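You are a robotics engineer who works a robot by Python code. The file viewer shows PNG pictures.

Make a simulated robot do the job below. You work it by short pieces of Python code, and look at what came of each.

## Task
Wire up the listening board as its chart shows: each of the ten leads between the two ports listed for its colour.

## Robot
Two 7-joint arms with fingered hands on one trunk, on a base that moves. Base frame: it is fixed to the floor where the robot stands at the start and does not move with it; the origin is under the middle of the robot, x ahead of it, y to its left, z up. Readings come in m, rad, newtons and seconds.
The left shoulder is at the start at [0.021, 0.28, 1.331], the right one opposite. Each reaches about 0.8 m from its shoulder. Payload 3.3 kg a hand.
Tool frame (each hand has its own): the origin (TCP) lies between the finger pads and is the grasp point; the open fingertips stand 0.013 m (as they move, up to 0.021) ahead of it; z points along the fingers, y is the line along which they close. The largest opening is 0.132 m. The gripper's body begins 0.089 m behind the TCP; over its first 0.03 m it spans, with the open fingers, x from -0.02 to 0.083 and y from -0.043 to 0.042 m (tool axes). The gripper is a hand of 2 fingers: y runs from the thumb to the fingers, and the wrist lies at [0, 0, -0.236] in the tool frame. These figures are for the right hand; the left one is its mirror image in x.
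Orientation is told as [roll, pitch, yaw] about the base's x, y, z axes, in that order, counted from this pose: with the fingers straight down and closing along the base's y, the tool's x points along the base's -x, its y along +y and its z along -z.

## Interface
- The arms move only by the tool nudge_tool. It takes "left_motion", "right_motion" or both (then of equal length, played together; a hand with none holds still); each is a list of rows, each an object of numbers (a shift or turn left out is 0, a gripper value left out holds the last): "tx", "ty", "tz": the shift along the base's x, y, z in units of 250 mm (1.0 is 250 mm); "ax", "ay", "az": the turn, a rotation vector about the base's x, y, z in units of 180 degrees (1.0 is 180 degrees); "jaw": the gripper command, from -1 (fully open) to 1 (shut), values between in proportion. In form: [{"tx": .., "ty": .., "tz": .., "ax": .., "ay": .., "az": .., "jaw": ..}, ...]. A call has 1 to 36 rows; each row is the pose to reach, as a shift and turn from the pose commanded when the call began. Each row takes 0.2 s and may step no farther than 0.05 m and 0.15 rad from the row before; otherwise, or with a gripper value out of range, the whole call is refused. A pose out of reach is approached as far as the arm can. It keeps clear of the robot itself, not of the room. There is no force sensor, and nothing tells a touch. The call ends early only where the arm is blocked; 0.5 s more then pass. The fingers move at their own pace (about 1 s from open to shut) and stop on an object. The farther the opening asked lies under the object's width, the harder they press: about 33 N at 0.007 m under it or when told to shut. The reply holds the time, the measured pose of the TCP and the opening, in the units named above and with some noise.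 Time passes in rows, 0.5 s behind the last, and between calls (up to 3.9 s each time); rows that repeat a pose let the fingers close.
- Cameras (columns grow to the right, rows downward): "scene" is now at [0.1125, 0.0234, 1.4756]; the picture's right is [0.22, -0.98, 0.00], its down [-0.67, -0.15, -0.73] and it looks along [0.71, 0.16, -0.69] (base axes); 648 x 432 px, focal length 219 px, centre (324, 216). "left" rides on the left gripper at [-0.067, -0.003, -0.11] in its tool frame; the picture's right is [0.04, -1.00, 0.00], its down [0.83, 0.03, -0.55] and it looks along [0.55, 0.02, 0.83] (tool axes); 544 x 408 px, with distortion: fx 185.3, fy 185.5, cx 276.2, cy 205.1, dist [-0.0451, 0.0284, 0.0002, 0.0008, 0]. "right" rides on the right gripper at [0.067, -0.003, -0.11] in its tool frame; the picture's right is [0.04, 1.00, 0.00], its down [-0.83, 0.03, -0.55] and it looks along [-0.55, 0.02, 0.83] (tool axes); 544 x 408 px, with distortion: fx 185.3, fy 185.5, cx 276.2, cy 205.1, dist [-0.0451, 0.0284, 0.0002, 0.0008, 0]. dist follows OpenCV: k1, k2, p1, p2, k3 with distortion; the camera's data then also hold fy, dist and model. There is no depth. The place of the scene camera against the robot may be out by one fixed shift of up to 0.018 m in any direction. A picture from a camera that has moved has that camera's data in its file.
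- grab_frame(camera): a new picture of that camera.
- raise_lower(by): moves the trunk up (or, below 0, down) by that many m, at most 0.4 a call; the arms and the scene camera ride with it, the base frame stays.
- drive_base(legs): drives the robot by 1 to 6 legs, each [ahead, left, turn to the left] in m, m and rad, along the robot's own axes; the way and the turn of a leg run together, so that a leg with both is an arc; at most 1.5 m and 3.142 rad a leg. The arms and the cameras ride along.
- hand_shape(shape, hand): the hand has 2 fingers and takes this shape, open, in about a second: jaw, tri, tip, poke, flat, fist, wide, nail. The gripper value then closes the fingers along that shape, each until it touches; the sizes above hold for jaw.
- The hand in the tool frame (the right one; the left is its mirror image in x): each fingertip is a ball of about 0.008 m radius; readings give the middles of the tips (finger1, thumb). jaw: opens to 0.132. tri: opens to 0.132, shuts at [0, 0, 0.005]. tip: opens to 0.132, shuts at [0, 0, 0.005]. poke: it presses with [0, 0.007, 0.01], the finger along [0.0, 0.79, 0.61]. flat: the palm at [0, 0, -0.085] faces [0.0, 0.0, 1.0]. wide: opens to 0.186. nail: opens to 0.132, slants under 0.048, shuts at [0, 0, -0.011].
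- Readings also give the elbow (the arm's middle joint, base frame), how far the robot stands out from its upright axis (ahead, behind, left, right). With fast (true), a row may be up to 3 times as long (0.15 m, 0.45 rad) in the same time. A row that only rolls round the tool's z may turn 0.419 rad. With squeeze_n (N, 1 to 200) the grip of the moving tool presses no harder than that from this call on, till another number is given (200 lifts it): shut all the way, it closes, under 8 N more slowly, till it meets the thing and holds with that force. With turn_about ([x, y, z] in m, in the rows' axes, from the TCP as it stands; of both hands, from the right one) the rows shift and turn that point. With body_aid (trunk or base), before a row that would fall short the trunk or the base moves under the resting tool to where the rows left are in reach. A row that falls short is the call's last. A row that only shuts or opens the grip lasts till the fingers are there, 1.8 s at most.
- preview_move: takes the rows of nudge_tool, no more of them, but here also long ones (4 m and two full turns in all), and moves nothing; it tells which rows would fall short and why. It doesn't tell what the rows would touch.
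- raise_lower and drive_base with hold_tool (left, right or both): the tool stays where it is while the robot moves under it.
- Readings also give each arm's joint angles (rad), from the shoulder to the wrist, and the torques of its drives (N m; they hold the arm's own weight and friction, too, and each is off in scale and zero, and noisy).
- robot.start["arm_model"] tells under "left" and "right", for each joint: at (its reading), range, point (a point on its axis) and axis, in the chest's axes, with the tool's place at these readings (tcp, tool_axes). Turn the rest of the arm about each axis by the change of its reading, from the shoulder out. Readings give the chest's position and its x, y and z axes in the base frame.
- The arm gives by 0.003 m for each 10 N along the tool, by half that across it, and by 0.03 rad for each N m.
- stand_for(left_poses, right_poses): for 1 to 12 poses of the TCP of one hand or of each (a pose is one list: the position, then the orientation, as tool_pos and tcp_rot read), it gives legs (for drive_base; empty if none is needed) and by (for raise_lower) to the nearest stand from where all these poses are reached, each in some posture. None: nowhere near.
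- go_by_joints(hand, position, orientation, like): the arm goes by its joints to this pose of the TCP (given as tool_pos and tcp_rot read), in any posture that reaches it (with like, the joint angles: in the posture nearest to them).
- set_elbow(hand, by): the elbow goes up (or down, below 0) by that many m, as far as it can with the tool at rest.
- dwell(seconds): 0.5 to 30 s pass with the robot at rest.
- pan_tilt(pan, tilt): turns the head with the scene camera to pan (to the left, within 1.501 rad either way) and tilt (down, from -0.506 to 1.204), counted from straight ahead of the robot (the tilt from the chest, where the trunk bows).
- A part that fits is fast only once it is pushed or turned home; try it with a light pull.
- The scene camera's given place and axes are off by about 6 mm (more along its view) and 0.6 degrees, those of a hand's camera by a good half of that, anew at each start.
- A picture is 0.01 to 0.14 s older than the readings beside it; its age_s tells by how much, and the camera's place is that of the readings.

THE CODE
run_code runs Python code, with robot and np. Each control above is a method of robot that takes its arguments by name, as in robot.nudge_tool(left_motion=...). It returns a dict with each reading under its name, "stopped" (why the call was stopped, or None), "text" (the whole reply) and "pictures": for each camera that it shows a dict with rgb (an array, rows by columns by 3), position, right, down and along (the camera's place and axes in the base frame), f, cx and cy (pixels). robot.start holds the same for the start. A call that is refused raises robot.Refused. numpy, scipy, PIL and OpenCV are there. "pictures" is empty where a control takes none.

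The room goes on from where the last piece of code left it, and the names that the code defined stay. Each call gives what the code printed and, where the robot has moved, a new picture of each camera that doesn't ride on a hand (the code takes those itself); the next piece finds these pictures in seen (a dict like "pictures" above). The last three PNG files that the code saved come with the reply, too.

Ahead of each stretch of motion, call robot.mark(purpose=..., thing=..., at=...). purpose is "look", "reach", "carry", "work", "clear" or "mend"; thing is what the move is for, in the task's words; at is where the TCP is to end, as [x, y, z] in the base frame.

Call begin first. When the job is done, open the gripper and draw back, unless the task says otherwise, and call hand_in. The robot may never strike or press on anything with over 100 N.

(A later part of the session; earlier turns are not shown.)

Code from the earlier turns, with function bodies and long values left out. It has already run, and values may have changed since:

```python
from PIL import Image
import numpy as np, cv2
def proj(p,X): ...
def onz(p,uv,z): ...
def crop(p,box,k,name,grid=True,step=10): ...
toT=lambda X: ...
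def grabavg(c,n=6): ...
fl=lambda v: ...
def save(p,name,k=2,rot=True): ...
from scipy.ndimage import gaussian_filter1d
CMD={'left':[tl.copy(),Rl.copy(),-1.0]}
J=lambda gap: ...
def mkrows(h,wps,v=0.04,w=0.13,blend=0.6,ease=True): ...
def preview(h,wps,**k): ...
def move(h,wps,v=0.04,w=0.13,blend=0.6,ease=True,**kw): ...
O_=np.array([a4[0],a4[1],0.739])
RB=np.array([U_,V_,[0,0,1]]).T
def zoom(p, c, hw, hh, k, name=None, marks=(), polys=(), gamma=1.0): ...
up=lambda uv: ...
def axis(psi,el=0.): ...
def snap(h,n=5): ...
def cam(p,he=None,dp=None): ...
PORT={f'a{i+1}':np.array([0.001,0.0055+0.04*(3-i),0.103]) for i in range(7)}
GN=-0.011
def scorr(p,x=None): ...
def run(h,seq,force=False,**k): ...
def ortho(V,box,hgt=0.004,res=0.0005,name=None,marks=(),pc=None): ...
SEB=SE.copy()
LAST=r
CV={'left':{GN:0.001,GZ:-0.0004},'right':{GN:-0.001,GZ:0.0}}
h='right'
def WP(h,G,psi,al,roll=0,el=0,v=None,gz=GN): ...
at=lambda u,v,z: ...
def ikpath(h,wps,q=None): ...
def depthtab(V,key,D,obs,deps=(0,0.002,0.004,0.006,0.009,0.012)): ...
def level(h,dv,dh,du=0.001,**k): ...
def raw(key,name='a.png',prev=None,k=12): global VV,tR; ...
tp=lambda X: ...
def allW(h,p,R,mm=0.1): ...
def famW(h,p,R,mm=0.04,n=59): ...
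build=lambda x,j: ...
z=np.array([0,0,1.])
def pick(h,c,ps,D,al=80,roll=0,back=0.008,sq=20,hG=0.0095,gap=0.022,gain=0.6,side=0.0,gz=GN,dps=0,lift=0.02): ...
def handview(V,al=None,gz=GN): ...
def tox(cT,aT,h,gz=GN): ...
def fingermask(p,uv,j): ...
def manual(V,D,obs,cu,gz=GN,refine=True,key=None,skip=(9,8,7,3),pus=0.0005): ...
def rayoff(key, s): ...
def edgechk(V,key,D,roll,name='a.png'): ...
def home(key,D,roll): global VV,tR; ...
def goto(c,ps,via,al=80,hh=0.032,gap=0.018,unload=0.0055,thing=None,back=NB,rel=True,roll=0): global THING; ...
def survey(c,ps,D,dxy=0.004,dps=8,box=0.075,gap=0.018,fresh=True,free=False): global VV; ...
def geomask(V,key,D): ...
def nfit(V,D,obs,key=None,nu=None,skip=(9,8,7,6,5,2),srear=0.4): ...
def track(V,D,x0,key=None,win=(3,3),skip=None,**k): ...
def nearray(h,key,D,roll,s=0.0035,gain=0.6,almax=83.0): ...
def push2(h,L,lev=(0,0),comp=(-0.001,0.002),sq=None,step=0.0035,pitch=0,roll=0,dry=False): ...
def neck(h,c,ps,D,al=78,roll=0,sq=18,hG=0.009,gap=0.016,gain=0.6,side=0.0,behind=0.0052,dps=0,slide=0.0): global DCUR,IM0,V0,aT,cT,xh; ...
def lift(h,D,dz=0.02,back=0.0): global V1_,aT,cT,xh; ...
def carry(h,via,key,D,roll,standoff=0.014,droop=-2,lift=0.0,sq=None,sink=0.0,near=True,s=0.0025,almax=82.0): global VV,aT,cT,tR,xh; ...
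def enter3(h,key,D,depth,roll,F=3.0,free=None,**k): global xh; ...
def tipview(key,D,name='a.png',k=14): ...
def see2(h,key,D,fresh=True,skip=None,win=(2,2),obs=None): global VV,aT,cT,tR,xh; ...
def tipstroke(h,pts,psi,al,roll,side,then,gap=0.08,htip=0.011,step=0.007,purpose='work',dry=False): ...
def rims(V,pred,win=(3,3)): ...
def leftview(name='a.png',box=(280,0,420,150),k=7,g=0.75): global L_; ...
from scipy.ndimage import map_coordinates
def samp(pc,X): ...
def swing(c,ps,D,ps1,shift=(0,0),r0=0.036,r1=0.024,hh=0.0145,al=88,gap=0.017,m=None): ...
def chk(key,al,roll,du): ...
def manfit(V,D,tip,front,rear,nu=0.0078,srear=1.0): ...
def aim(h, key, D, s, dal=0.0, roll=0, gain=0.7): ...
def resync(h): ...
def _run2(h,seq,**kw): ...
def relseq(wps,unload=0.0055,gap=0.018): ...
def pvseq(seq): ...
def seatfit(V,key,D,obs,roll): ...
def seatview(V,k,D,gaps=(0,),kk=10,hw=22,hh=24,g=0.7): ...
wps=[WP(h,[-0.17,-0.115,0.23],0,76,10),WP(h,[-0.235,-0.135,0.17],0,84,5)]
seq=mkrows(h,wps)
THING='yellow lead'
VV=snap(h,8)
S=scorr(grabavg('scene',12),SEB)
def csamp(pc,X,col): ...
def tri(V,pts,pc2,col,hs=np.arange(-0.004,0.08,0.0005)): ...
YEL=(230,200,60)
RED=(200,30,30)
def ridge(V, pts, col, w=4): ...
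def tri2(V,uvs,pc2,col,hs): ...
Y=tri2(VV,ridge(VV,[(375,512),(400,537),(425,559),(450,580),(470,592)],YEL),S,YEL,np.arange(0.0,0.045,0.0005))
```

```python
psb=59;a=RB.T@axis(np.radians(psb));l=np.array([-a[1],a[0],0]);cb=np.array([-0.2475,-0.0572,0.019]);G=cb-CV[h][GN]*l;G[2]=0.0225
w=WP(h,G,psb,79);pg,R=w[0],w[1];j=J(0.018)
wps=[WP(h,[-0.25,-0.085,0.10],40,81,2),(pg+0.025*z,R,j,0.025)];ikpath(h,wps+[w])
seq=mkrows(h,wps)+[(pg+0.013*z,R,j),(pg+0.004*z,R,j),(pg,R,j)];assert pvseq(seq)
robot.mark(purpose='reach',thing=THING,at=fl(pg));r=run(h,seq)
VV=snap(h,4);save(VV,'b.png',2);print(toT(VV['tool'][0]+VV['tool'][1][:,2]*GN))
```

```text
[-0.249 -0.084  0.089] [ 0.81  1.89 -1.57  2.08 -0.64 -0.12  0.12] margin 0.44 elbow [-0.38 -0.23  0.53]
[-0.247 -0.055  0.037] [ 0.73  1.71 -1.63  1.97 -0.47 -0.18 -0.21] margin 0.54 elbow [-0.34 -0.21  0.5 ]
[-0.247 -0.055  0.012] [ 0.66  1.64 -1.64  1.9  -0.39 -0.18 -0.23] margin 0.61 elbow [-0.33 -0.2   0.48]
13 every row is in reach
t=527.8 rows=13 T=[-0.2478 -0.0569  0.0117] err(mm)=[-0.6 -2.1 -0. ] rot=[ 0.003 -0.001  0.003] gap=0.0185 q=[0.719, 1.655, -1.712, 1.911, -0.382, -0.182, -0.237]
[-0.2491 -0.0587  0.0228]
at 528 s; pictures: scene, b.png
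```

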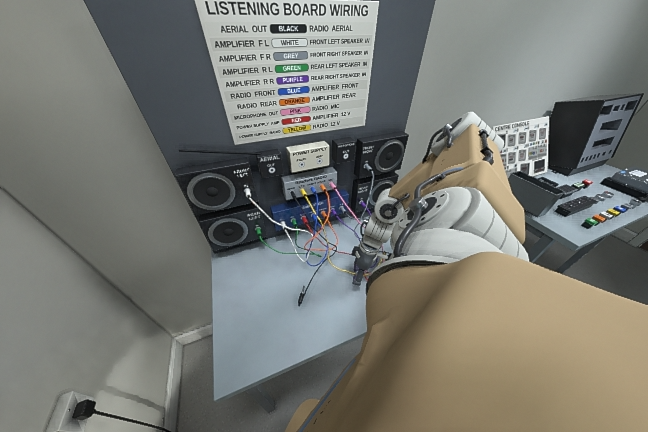

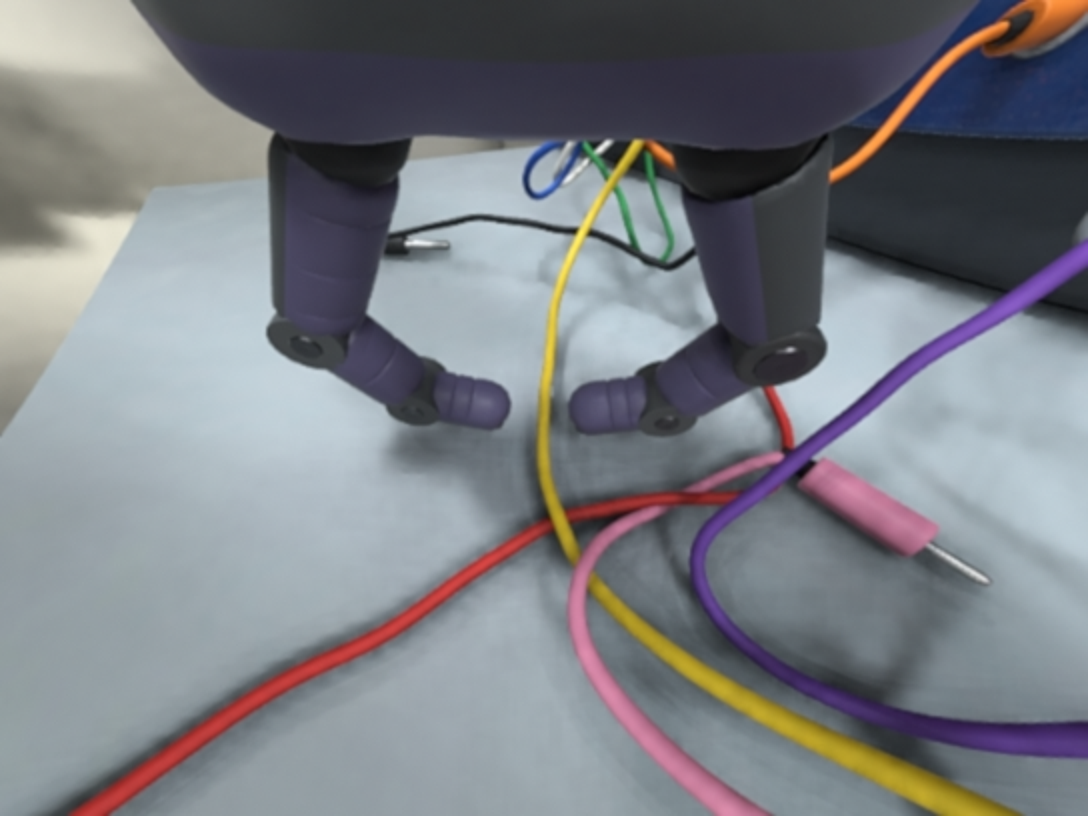

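```python
p0,R0g,_=CMD[h];r=run(h,[(p0,R0g,1.0),(p0,R0g,1.0)],squeeze_n=14)
V0=snap(h,4);zoom(V0,(272,205),50,50,8,name='a.png',gamma=0.9)
for G,ps_,al,ro in[((-0.27,-0.075,0.15),70,84,0),((-0.29,-0.10,0.235),80,88,5),((-0.31,-0.15,0.235),85,86,5),((-0.305,-0.09,0.12),85,84,0),((-0.295,-0.03,0.02),85,84,0)]:
    w=WP(h,G,ps_,al,ro);ikpath(h,[w])
```

```text
t=529.3 rows=2 T=[-0.2475 -0.0569  0.012 ] err(mm)=[-0.3 -2.   0.3] rot=[ 0.001 -0.001  0.001] gap=0.0 q=[0.719, 1.656, -1.712, 1.913, -0.382, -0.182, -0.237]
[-0.27  -0.074  0.139] [ 0.73  1.99 -1.31  2.22 -0.85 -0.04 -0.26] margin 0.29 elbow [-0.39 -0.23  0.56]
[-0.291 -0.099  0.224] [ 0.62  2.2  -0.99  2.26 -1.04  0.31 -0.41] margin 0.25 elbow [-0.42 -0.22  0.62]
[-0.311 -0.149  0.224] [ 0.77  2.31 -1.23  2.19 -1.02  0.35 -0.73] margin 0.25 elbow [-0.46 -0.23  0.62]
[-0.305 -0.089  0.109] [ 0.69  2.   -1.5   2.24 -0.66 -0.11 -0.6 ] margin 0.27 elbow [-0.39 -0.23  0.56]
[-0.295 -0.029  0.009] [ 1.12  1.58 -2.05  2.03 -0.58 -0.31 -0.54] margin 0.48 elbow [-0.33 -0.19  0.46]
at 529 s; pictures: scene, a.png
```

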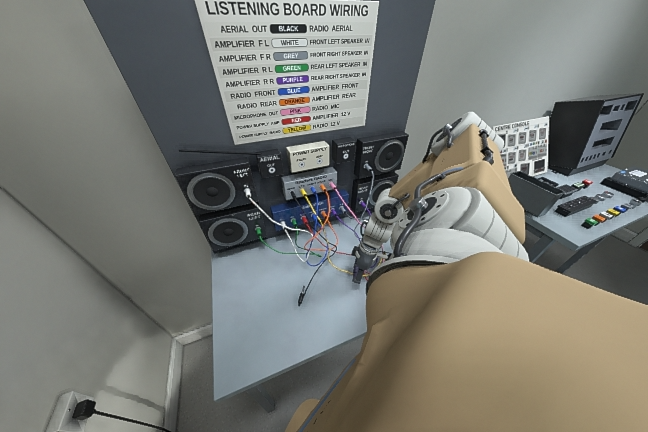

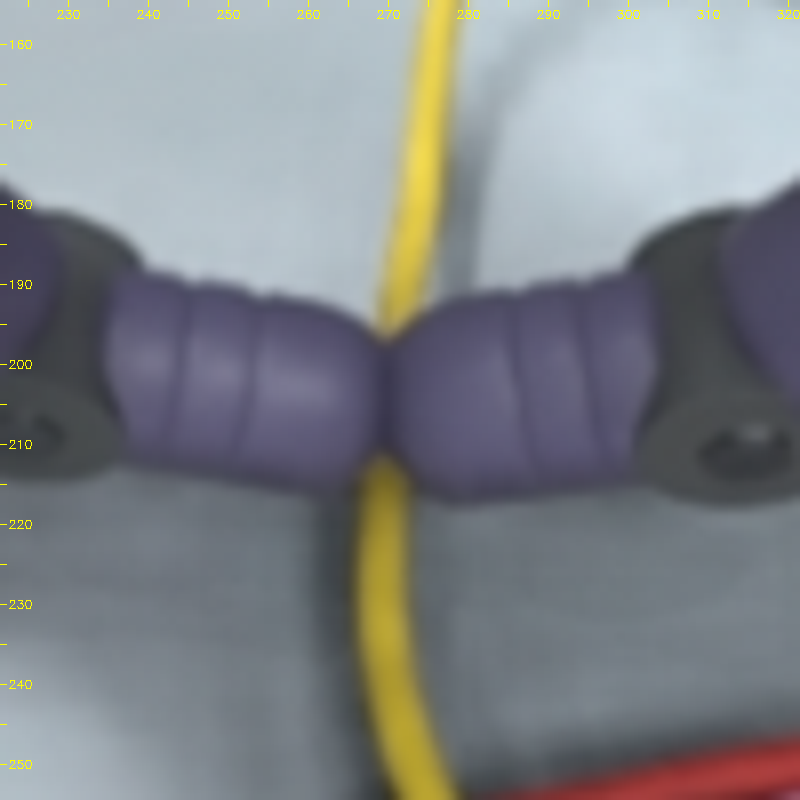

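```python
import inspect
V=snap(h,3);save(V,'a.png',2)
S=grabavg('scene',3);save(S,'b.png',2,rot=False)
print(CMD[h][2],LAST['right_opening'] if 'right_opening' in LAST else [k for k in LAST.keys()])
```

```text
1.0 ['stopped', 'text', 'clock', 'left_tool_pos', 'left_tcp_rot', 'left_finger_gap', 'left_shape', 'left_fingertips', 'left_joint angles', 'left_joint torques', 'left_elbow', 'right_tool_pos', 'right_tcp_rot', 'right_finger_gap', 'right_shape', 'right_fingertips', 'right_joint angles', 'right_joint torques', 'right_elbow', "right joints allow a turn about the tool's z of", 'trunk travel left (down, up)', 'robot x, y, heading', 'stands out', 'chest position', 'chest axes', 'head pan, tilt', 'pictures']
at 530 s; pictures: a.png, b.png
```

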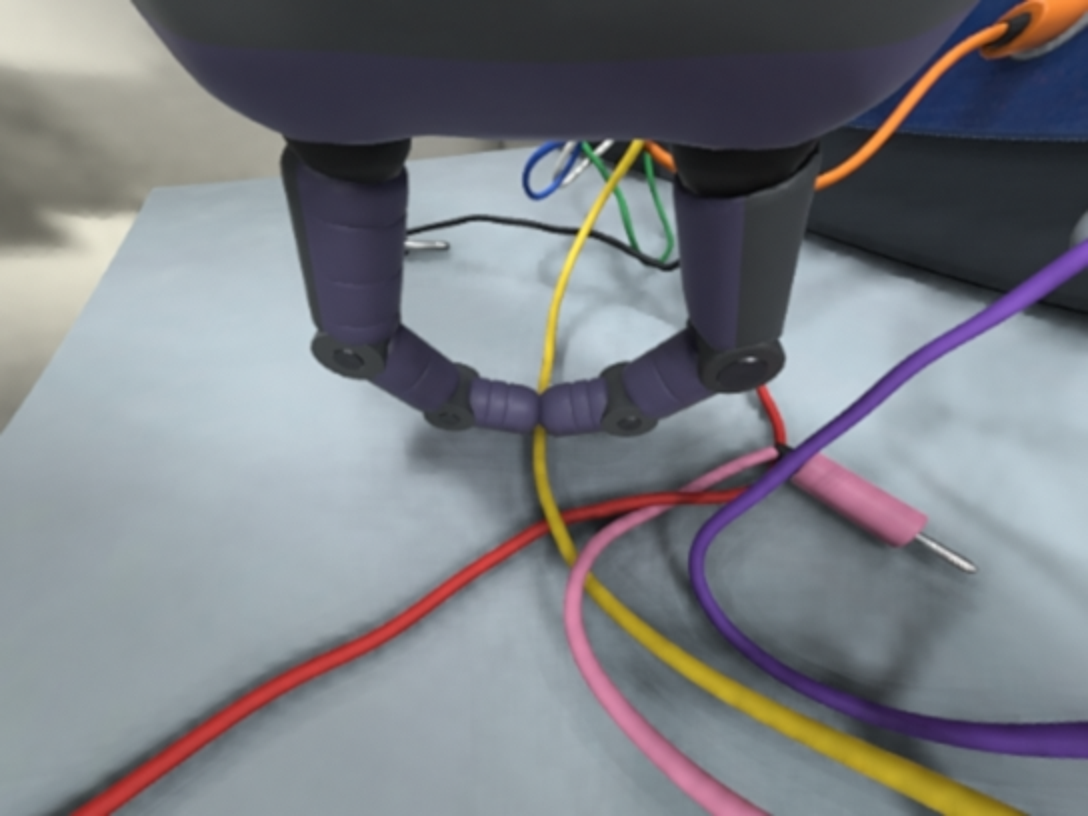

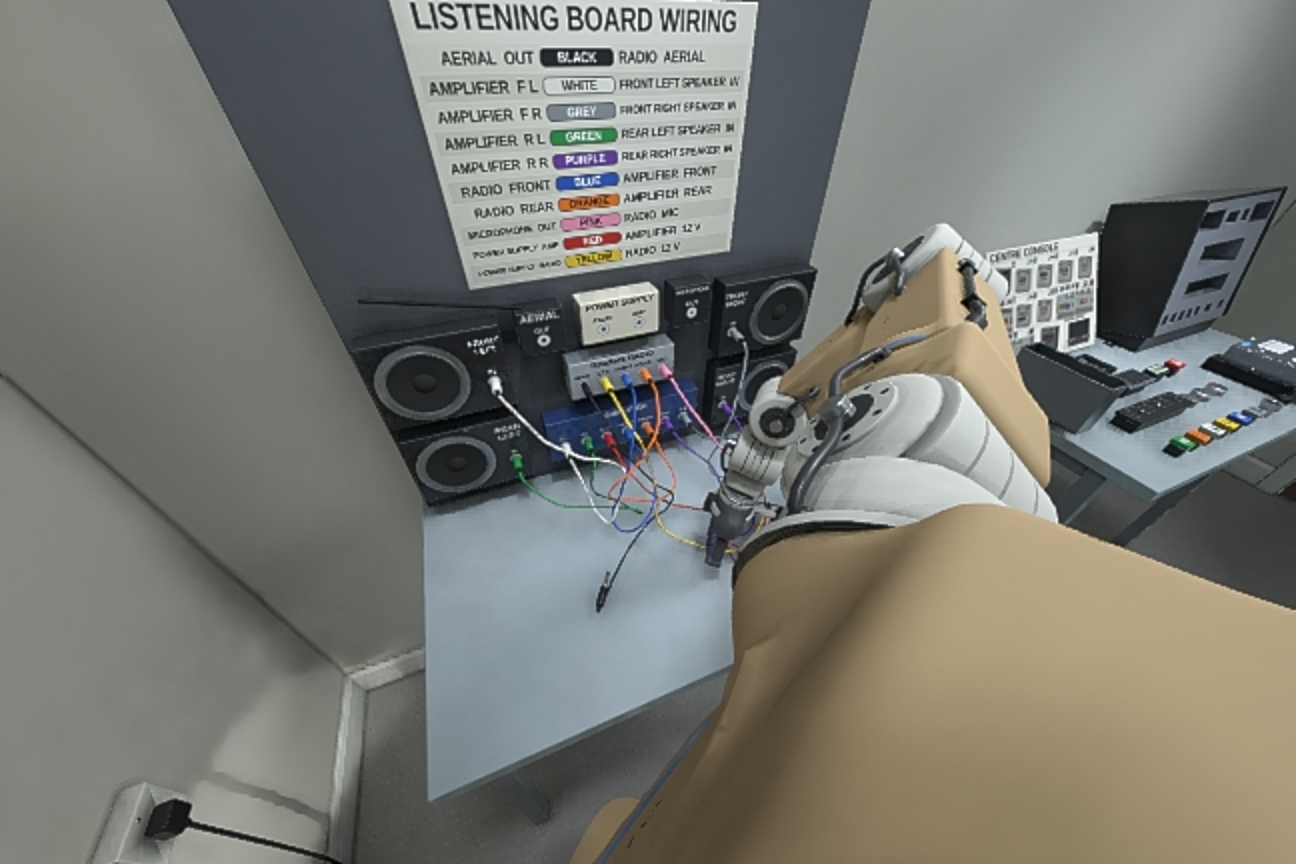

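```python
wps=[WP(h,(-0.25,-0.06,0.05),60,80,v=0.015),WP(h,(-0.27,-0.075,0.15),70,84,v=0.025),WP(h,(-0.285,-0.095,0.225),80,88,roll=5,v=0.025)]
ikpath(h,wps)
pv=preview(h,wps);print(pv['text'][:200]);assert 'every row' in pv['text']
robot.mark(purpose='carry',thing='yellow lead',at=fl(wps[-1][0]))
r=move(h,wps);print(r['right_joint torques'],r['right_finger_gap'])
V=snap(h,3);save(V,'a.png',2)
S=grabavg('scene',3);crop(S,(220,130,440,330),5,'b.png',grid=False)
leftview('c.png')
```

```text
[-0.249 -0.058  0.039] [ 0.77  1.72 -1.65  1.98 -0.51 -0.17 -0.22] margin 0.54 elbow [-0.35 -0.21  0.5 ]
[-0.27  -0.074  0.139] [ 0.79  1.98 -1.33  2.22 -0.88 -0.04 -0.26] margin 0.29 elbow [-0.39 -0.23  0.56]
[-0.286 -0.094  0.214] [ 0.62  2.15 -0.99  2.24 -1.05  0.28 -0.4 ] margin 0.27 elbow [-0.41 -0.22  0.61]
every row is in reach
right fingertips at the last pose, as now bent (base frame): [[0.622, 0.118, 0.962], [0.634, 0.112, 0.961]]
t=532.3 rows=11 T=[-0.2864 -0.0941  0.2132] err(mm)=[-0.5  0.4 -0.8] rot=[0.003 0.007 0.004] gap=0.0 q=[0.834, 2.091, -1.051, 2.239, -1.234, 0.271, -0.421]
[0.11, 10.66, 4.0, -0.24, 0.04, 0.19, -0.11] 0.0
at 533 s; pictures: scene, a.png, b.png, c.png
```

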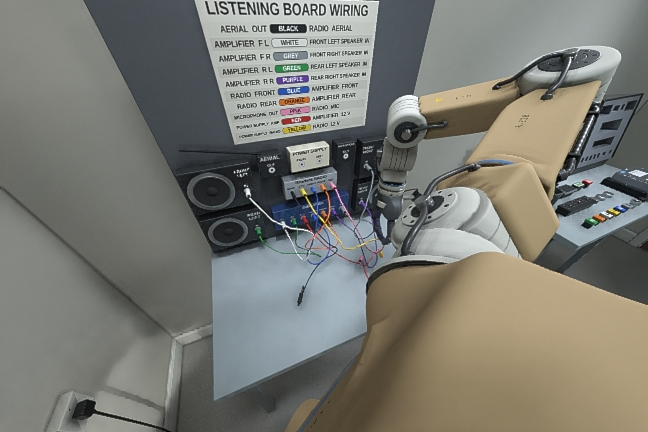

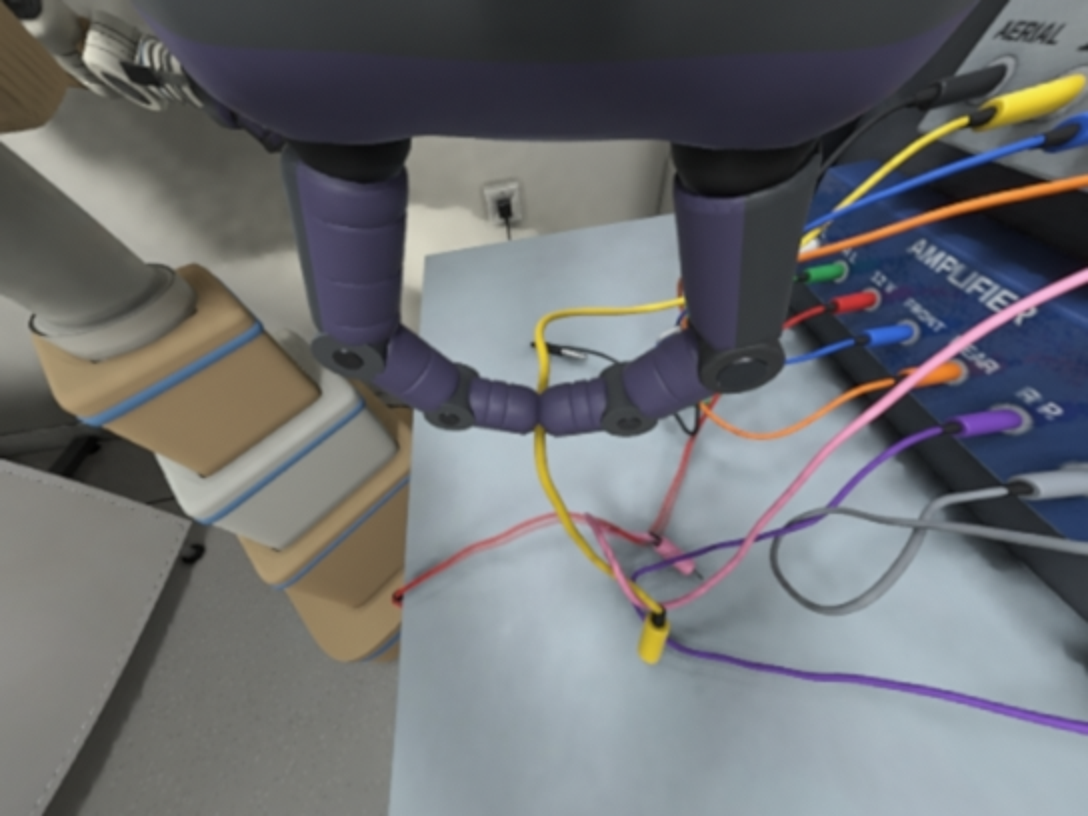

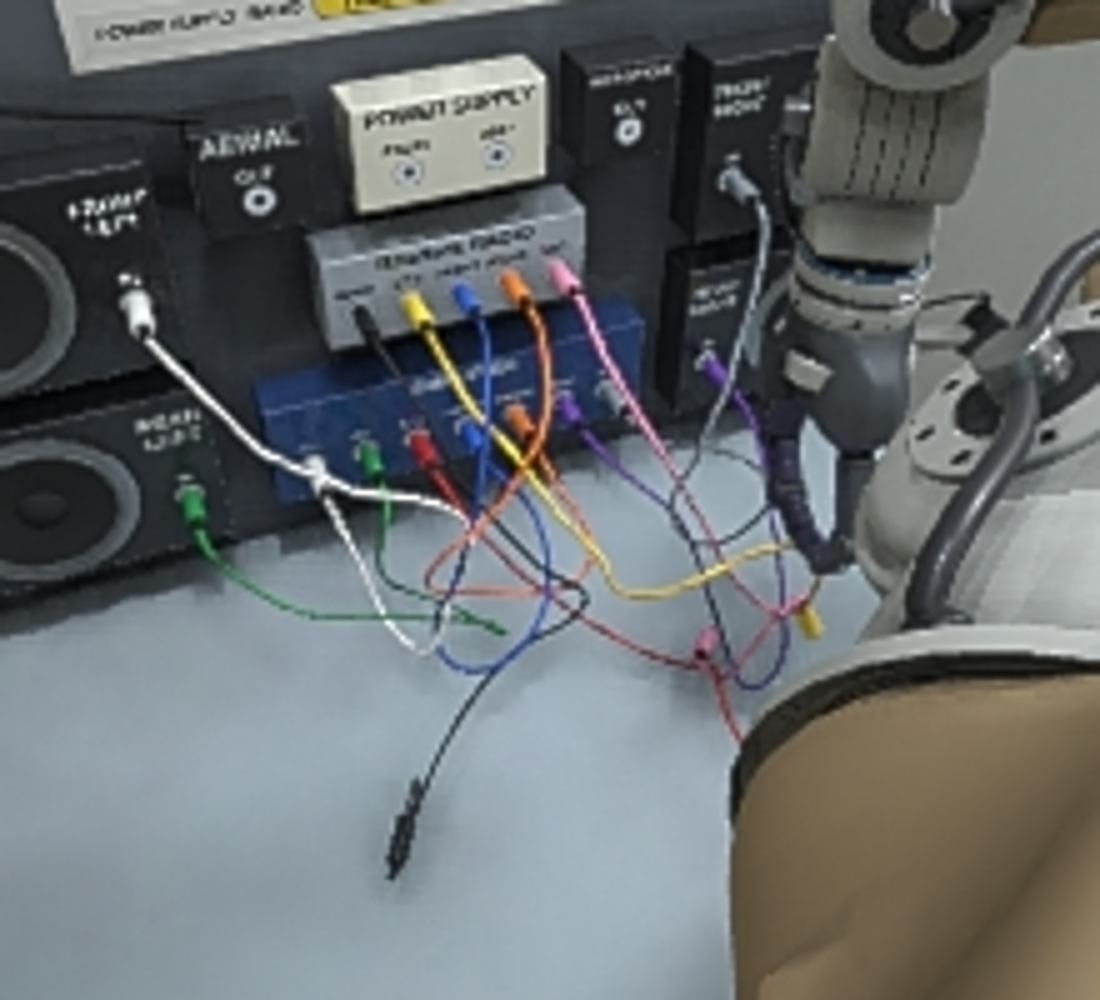

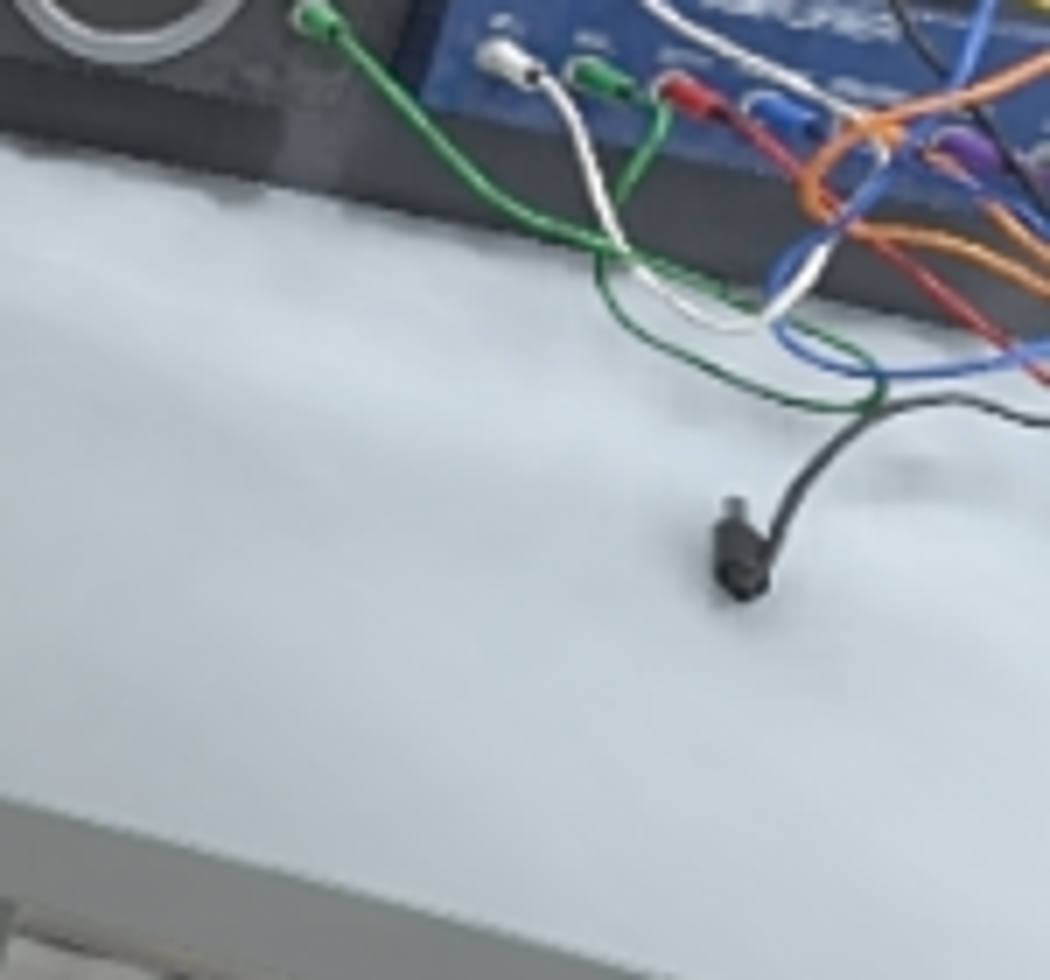

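```python
V=snap(h,6);zoom(V,(315,285),55,55,9,name='a.png',gamma=0.85)
S=grabavg('scene',8);crop(S,(345,220,400,280),16,'b.png',grid=True,step=5)
```

```text
at 533 s; pictures: a.png, b.png
```

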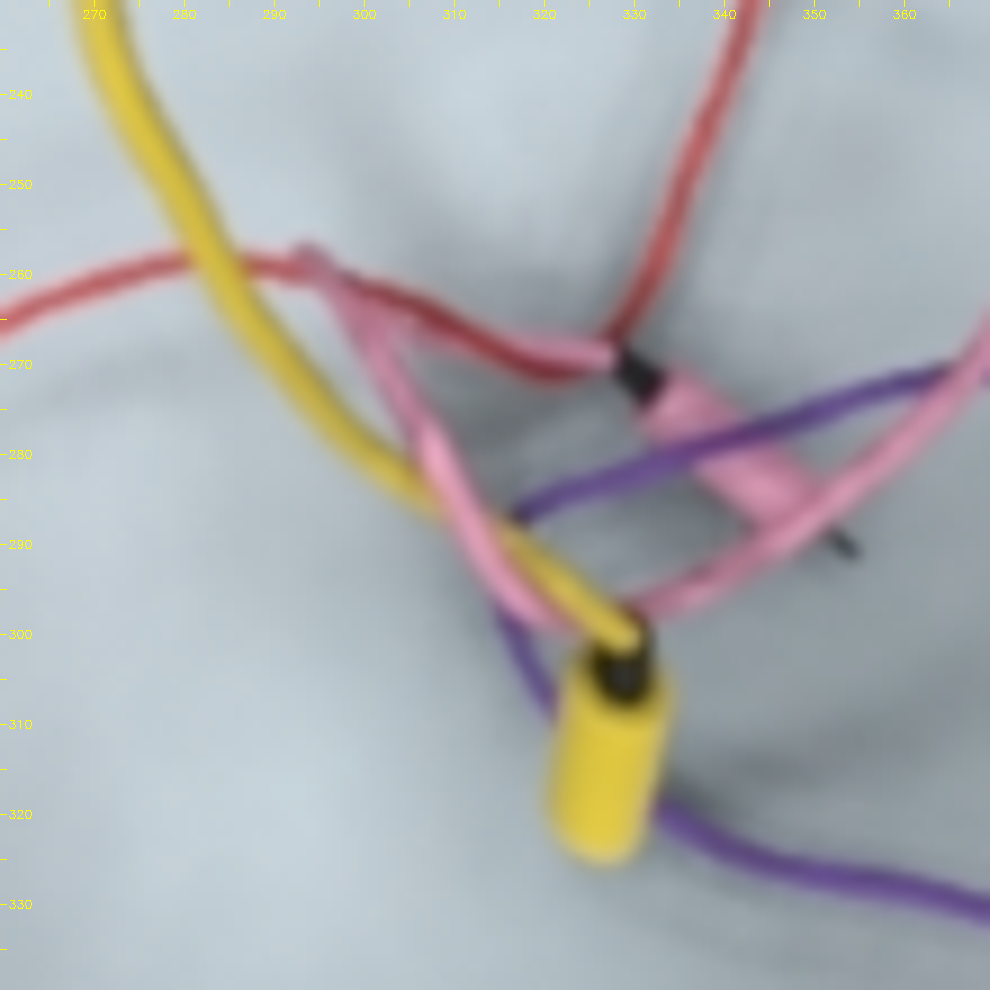

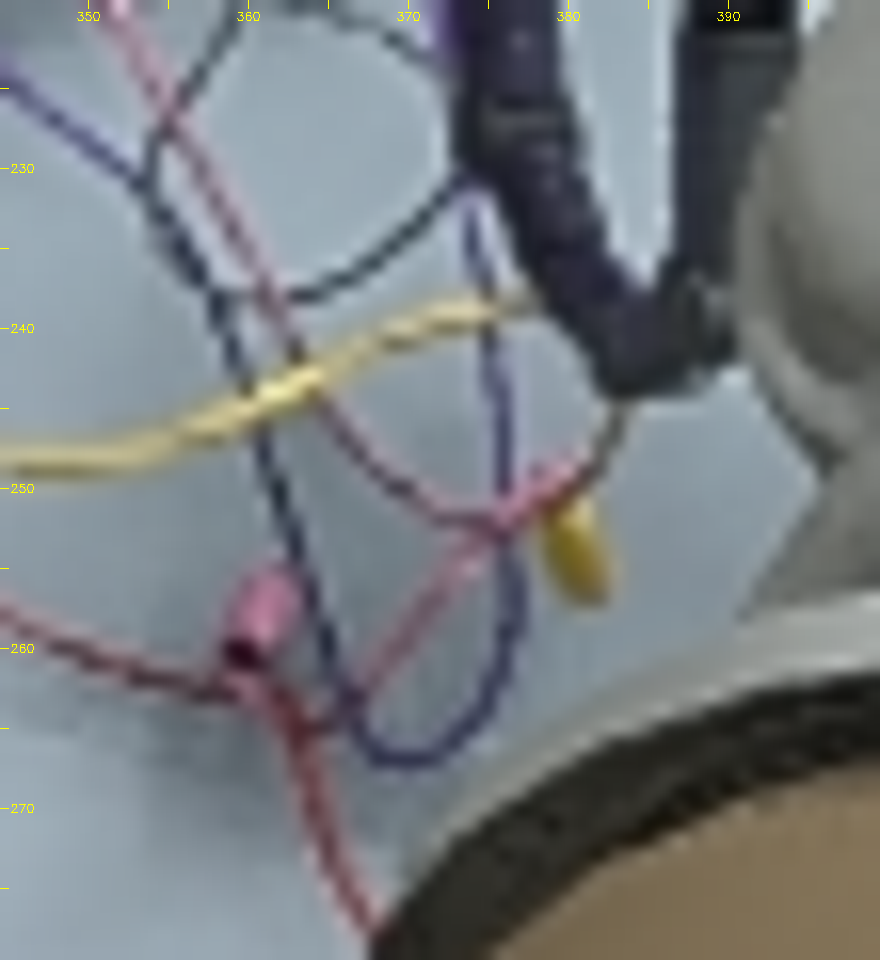

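```python
def rayof(pc,uv):
    a=onz(pc,uv,pc['position'][2]-1.0);d=a-pc['position'];return pc['position'],d/np.linalg.norm(d)
def tri(V,uvh,S,uvs):
    o1,d1=rayof(cam(V),up(uvh));o2,d2=rayof(scorr(S,SEB),np.array(uvs,float))
    A=np.stack([d1,-d2],1);t=np.linalg.lstsq(A,o2-o1,rcond=None)[0];p1=o1+t[0]*d1;p2=o2+t[1]*d2
    return toT(p1).round(4),round(float(np.linalg.norm(p1-p2)),4)
print('yellow joint',tri(V,(329.5,300),S,(379,250.5)))
print('yellow body end',tri(V,(326,321),S,(381.5,256)))
print('pink over yellow',tri(V,(309,284),S,(380,249)))
print('pink joint',tri(V,(327.5,269),S,(359.7,261.5)))
print('pink front',tri(V,(347.5,285),S,(361.5,256)))
print('pink turn',tri(V,(294,258),S,(365,264)))
print('red edge',toT(onz(cam(V),up((199,298.5)),O_[2]+0.004)))
```

```text
yellow joint (array([-0.2369, -0.1422,  0.093 ]), 0.0035)
yellow body end (array([-0.2401, -0.1596,  0.0573]), 0.0009)
pink over yellow (array([-0.2593, -0.1293,  0.1271]), 0.0006)
pink joint (array([-0.2117, -0.0934,  0.0251]), 0.0023)
pink front (array([-0.1864, -0.1181,  0.0123]), 0.0)
pink turn (array([-0.2631, -0.0842,  0.0739]), 0.0036)
red edge [-0.4196 -0.1022  0.004 ]
at 533 s; pictures: none, as the robot has not moved
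```

```python
print({k:np.round(v,4).tolist() for k,v in PORT.items()})
crop(S,(290,180,400,270),10,'b.png',grid=True,step=5)
# epipolar lines of some hand pixels in the scene
im=crop(S,(290,180,400,270),10,'b.png',grid=True,step=5);Sc=scorr(S,SEB)
for uv in [(271,180),(271,162),(285,155),(310,154),(340,151),(405,117),(440,86),(480,62)]:
    o,d=rayof(cam(V),up(uv));P=np.array([proj(Sc,o+t*d) for t in np.linspace(0.1,0.4,30)]);cv2.polylines(im,[np.round((P-[290,180]+.5)*10).astype(np.int32)],False,(0,255,255),1)
Image.fromarray(im).save('b.png')
for G,ps,al,ro in [((-0.34,-0.07,0.27),80,98,8),((-0.34,-0.05,0.26),80,95,10),((-0.33,-0.03,0.27),70,92,10),((-0.35,-0.09,0.25),80,98,12)]:
    ikpath(h,[WP(h,G,ps,al,roll=ro)])
```

```text
{'a1': [-0.0015, 0.1243, 0.1029], 'a2': [-0.0011, 0.0842, 0.1029], 'a3': [-0.0006, 0.0442, 0.1029], 'a4': [-0.0001, 0.0041, 0.1029], 'a5': [0.0004, -0.036, 0.1029], 'a6': [0.0009, -0.076, 0.1029], 'a7': [0.0014, -0.1161, 0.1029], 'RR': [0.0026, -0.2063, 0.1049], 'RL': [-0.0025, 0.2143, 0.1049], 'FL': [-0.0027, 0.2144, 0.2702], 'aer': [-0.0016, 0.1295, 0.3231], 'psR': [-0.0005, 0.0345, 0.3232], 'psA': [0.0003, -0.0255, 0.3233], 'mic': [0.0006, -0.1184, 0.3238], 'FR': [0.0025, -0.2058, 0.2702], 'r1': [-0.0009, 0.0763, 0.227], 'r2': [-0.0005, 0.0402, 0.227], 'r3': [-0.0003, 0.0044, 0.2271], 'r4': [0.0003, -0.0318, 0.2271], 'r5': [0.0008, -0.0677, 0.2271]}
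[-0.342 -0.071  0.259] [ 0.29  2.35 -0.6   2.51 -0.99  0.4  -0.06] margin 0.0 elbow [-0.41 -0.17  0.68]
[-0.342 -0.051  0.249] [ 0.37  2.2  -0.56  2.5  -1.11  0.42 -0.02] margin 0.01 elbow [-0.39 -0.19  0.64]
[-0.332 -0.03   0.259] [ 0.43  2.19 -0.55  2.47 -1.1   0.47  0.15] margin 0.05 elbow [-0.4  -0.19  0.64]
[-0.352 -0.091  0.239] [ 0.42  2.22 -0.74  2.46 -1.13  0.38 -0.18] margin 0.06 elbow [-0.4  -0.19  0.64]
at 533 s; pictures: b.png
```

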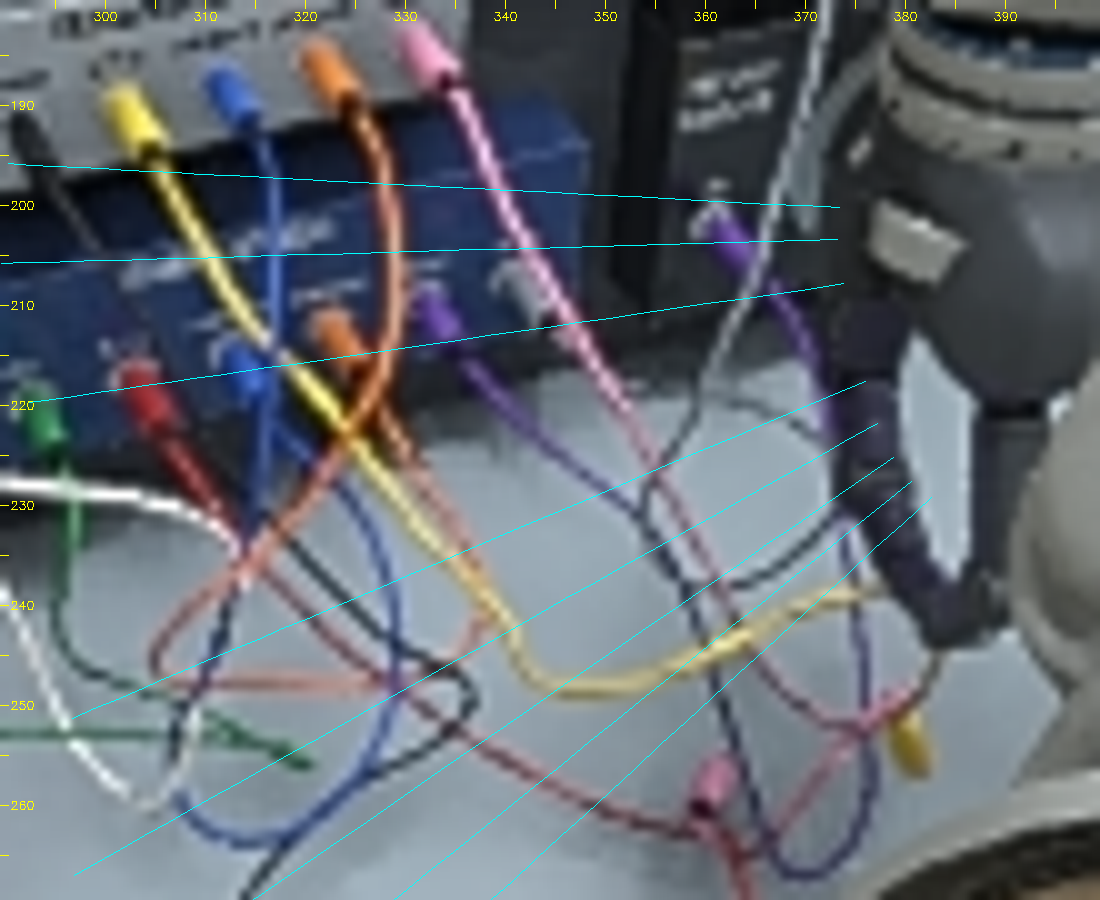

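```python
pts=[tri(V,a,S,b)[0] for a,b in [((480,62),(306,197)),((440,86),(310.5,205.5)),((405,117),(317.5,216)),((340,151),(333.7,235.5)),((310,154),(340.5,243)),((285,155),(350,248.5)),((271,162),(358,246)),((271,180),(368,240.5))]]
pts=np.array(pts+[[-0.285,-0.095,0.222]]);print(pts,np.linalg.norm(np.diff(pts,axis=0),axis=1).sum())
```

```text
[[-0.0431  0.0386  0.2263]
 [-0.0746  0.0343  0.2124]
 [-0.1078  0.0225  0.1888]
 [-0.1913  0.0008  0.1713]
 [-0.2295 -0.0033  0.1775]
 [-0.2603 -0.0134  0.1905]
 [-0.2772 -0.033   0.2016]
 [-0.2809 -0.0639  0.2105]
 [-0.285  -0.095   0.222 ]] 0.3329154335532597
at 533 s; pictures: none, as the robot has not moved
```

```python
wps=[WP(h,(-0.265,-0.10,0.315),80,74,roll=5,v=0.035)]
ikpath(h,wps)
pv=preview(h,wps);print(pv['text'][:200]);assert 'every row' in pv['text']
robot.mark(purpose='carry',thing='yellow lead',at=fl(wps[-1][0]))
r=move(h,wps);print(r['right_joint torques'],r['right_finger_gap'])
V=snap(h,3);save(V,'a.png',2)
S=grabavg('scene',3);crop(S,(280,150,420,290),7,'b.png',grid=True)
```

```text
[-0.265 -0.097  0.304] [ 0.8   2.32 -0.94  2.05 -1.12  0.68 -0.62] margin 0.24 elbow [-0.47 -0.23  0.63]
every row is in reach
right fingertips at the last pose, as now bent (base frame): [[0.64, 0.108, 1.052], [0.652, 0.103, 1.051]]
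t=534.9 rows=5 T=[-0.2654 -0.0968  0.3054] err(mm)=[-0.   0.1  0.9] rot=[0.003 0.003 0.   ] gap=0.0 q=[0.86, 2.295, -0.939, 2.044, -1.204, 0.672, -0.646]
[-0.67, 11.57, 5.05, -0.8, 0.17, 0.28, -0.07] 0.0
at 536 s; pictures: scene, a.png, b.png
```

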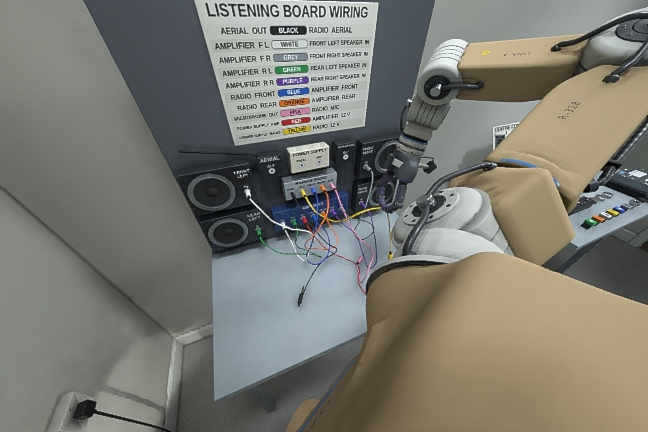

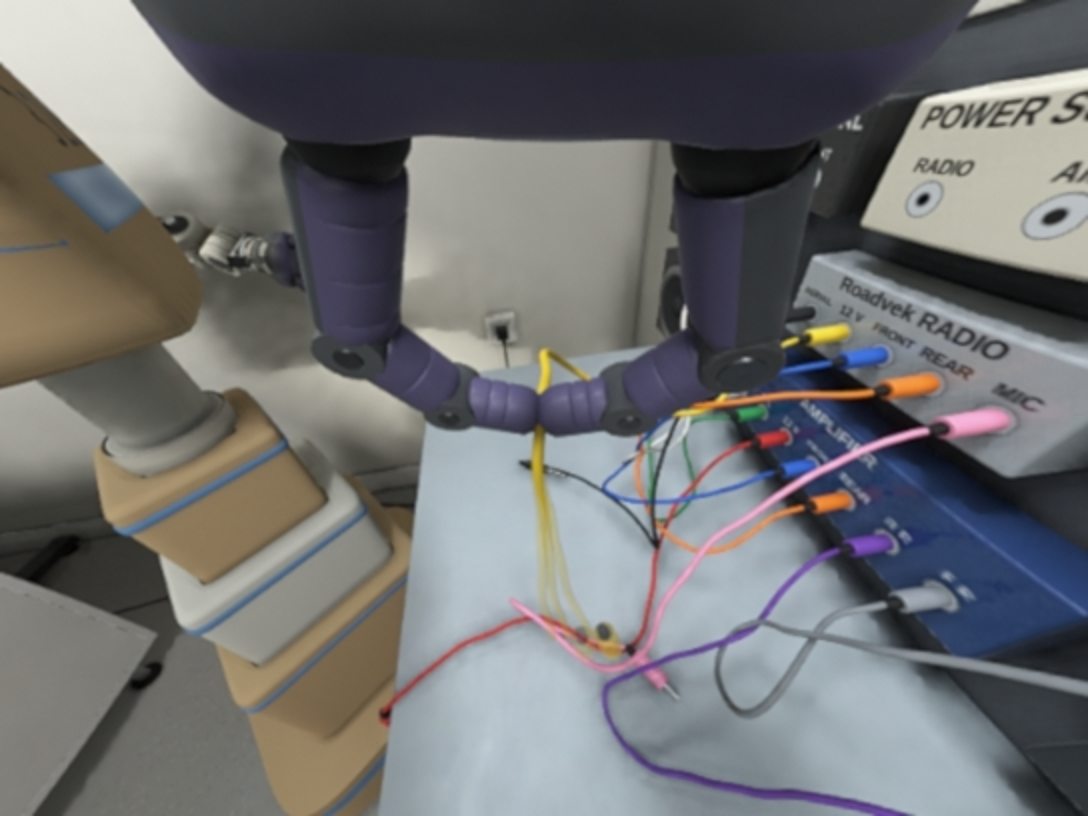

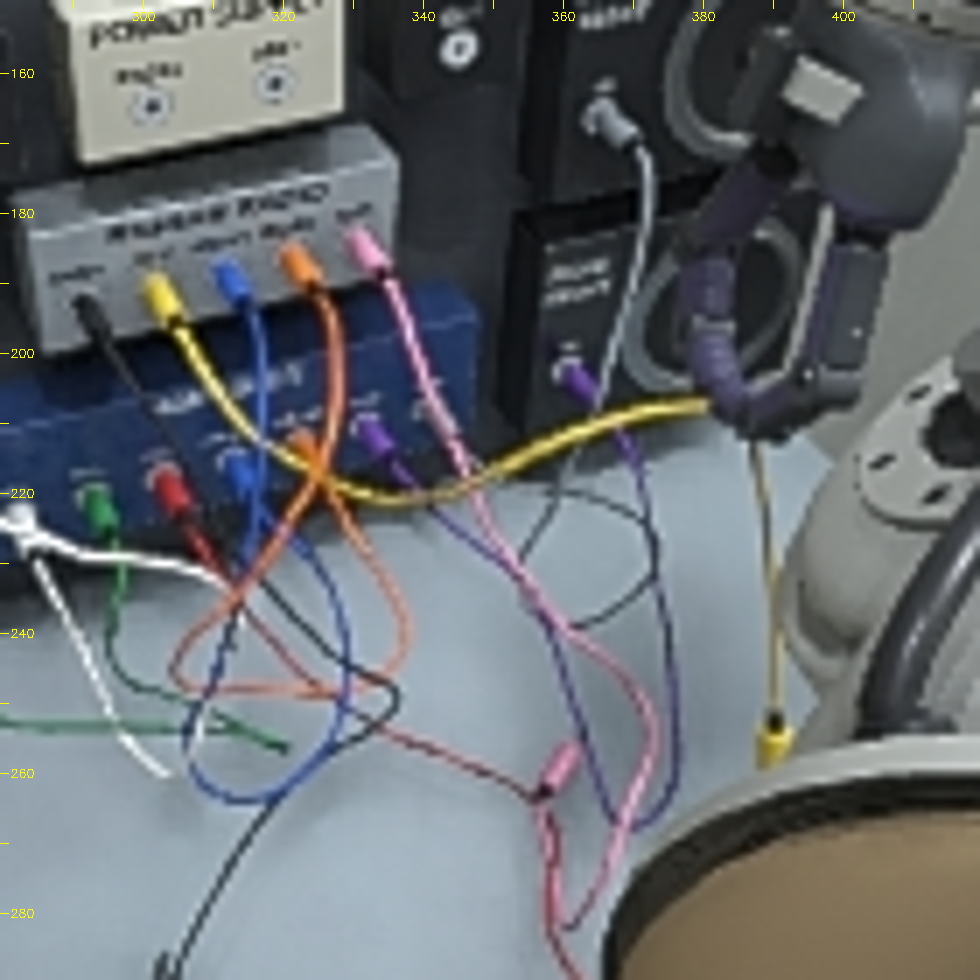

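```python
wps=[WP(h,(-0.295,0.0,0.265),55,84,roll=6),WP(h,(-0.325,0.085,0.19),35,92,roll=8,v=0.03),WP(h,(-0.31,0.055,0.135),35,88,roll=5,v=0.02),WP(h,(-0.285,0.01,0.09),35,84,roll=2,v=0.02),WP(h,(-0.262,-0.025,0.06),35,82,v=0.02)]
ikpath(h,wps+[WP(h,(-0.28,0.0,0.11),75,80),WP(h,(-0.305,0.05,0.035),120,80),WP(h,(-0.305,0.05,0.009),120,80)])
pv=preview(h,wps);print(pv['text'][:200])
V=snap(h,3);save(V,'a.png',2);ortho(V,(-0.44,-0.1,-0.2,0.2),res=0.0005,name='b.png');print(toT(np.array(LAST['chest position'])))
```

```text
[-0.295  0.002  0.254] [ 0.54  2.12 -0.61  2.46 -1.04  0.33  0.44] margin 0.05 elbow [-0.4  -0.21  0.62]
[-0.326  0.086  0.179] [-0.52  2.16  0.08  2.46 -0.74  0.03  1.15] margin 0.05 elbow [-0.29 -0.09  0.61]
[-0.31   0.056  0.124] [-0.67  2.02 -0.01  2.4  -0.7  -0.23  0.97] margin 0.11 elbow [-0.28 -0.11  0.57]
[-0.284  0.011  0.079] [-0.62  1.88 -0.25  2.27 -0.56 -0.36  0.67] margin 0.24 elbow [-0.29 -0.15  0.54]
[-0.261 -0.024  0.049] [-0.63  1.82 -0.39  2.13 -0.4  -0.35  0.48] margin 0.39 elbow [-0.3  -0.16  0.52]
[-0.28   0.002  0.099] [-0.44  2.03 -0.6   2.27 -0.26 -0.21 -0.13] margin 0.25 elbow [-0.3  -0.14  0.58]
[-0.306  0.052  0.024] [ 0.12  1.34 -0.69  2.03 -1.03 -0.32 -0.98] margin 0.44 elbow [-0.32 -0.17  0.41]
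[-0.306  0.052 -0.002] [ 0.11  1.28 -0.72  1.94 -0.98 -0.34 -1.06] margin 0.49 elbow [-0.33 -0.17  0.39]
every row is in reach
right fingertips at the last pose, as now bent (base frame): [[0.666, 0.182, 0.797], [0.671, 0.17, 0.797]]
[-0.7195  0.2233  0.4886]
at 537 s; pictures: scene, a.png, b.png
```

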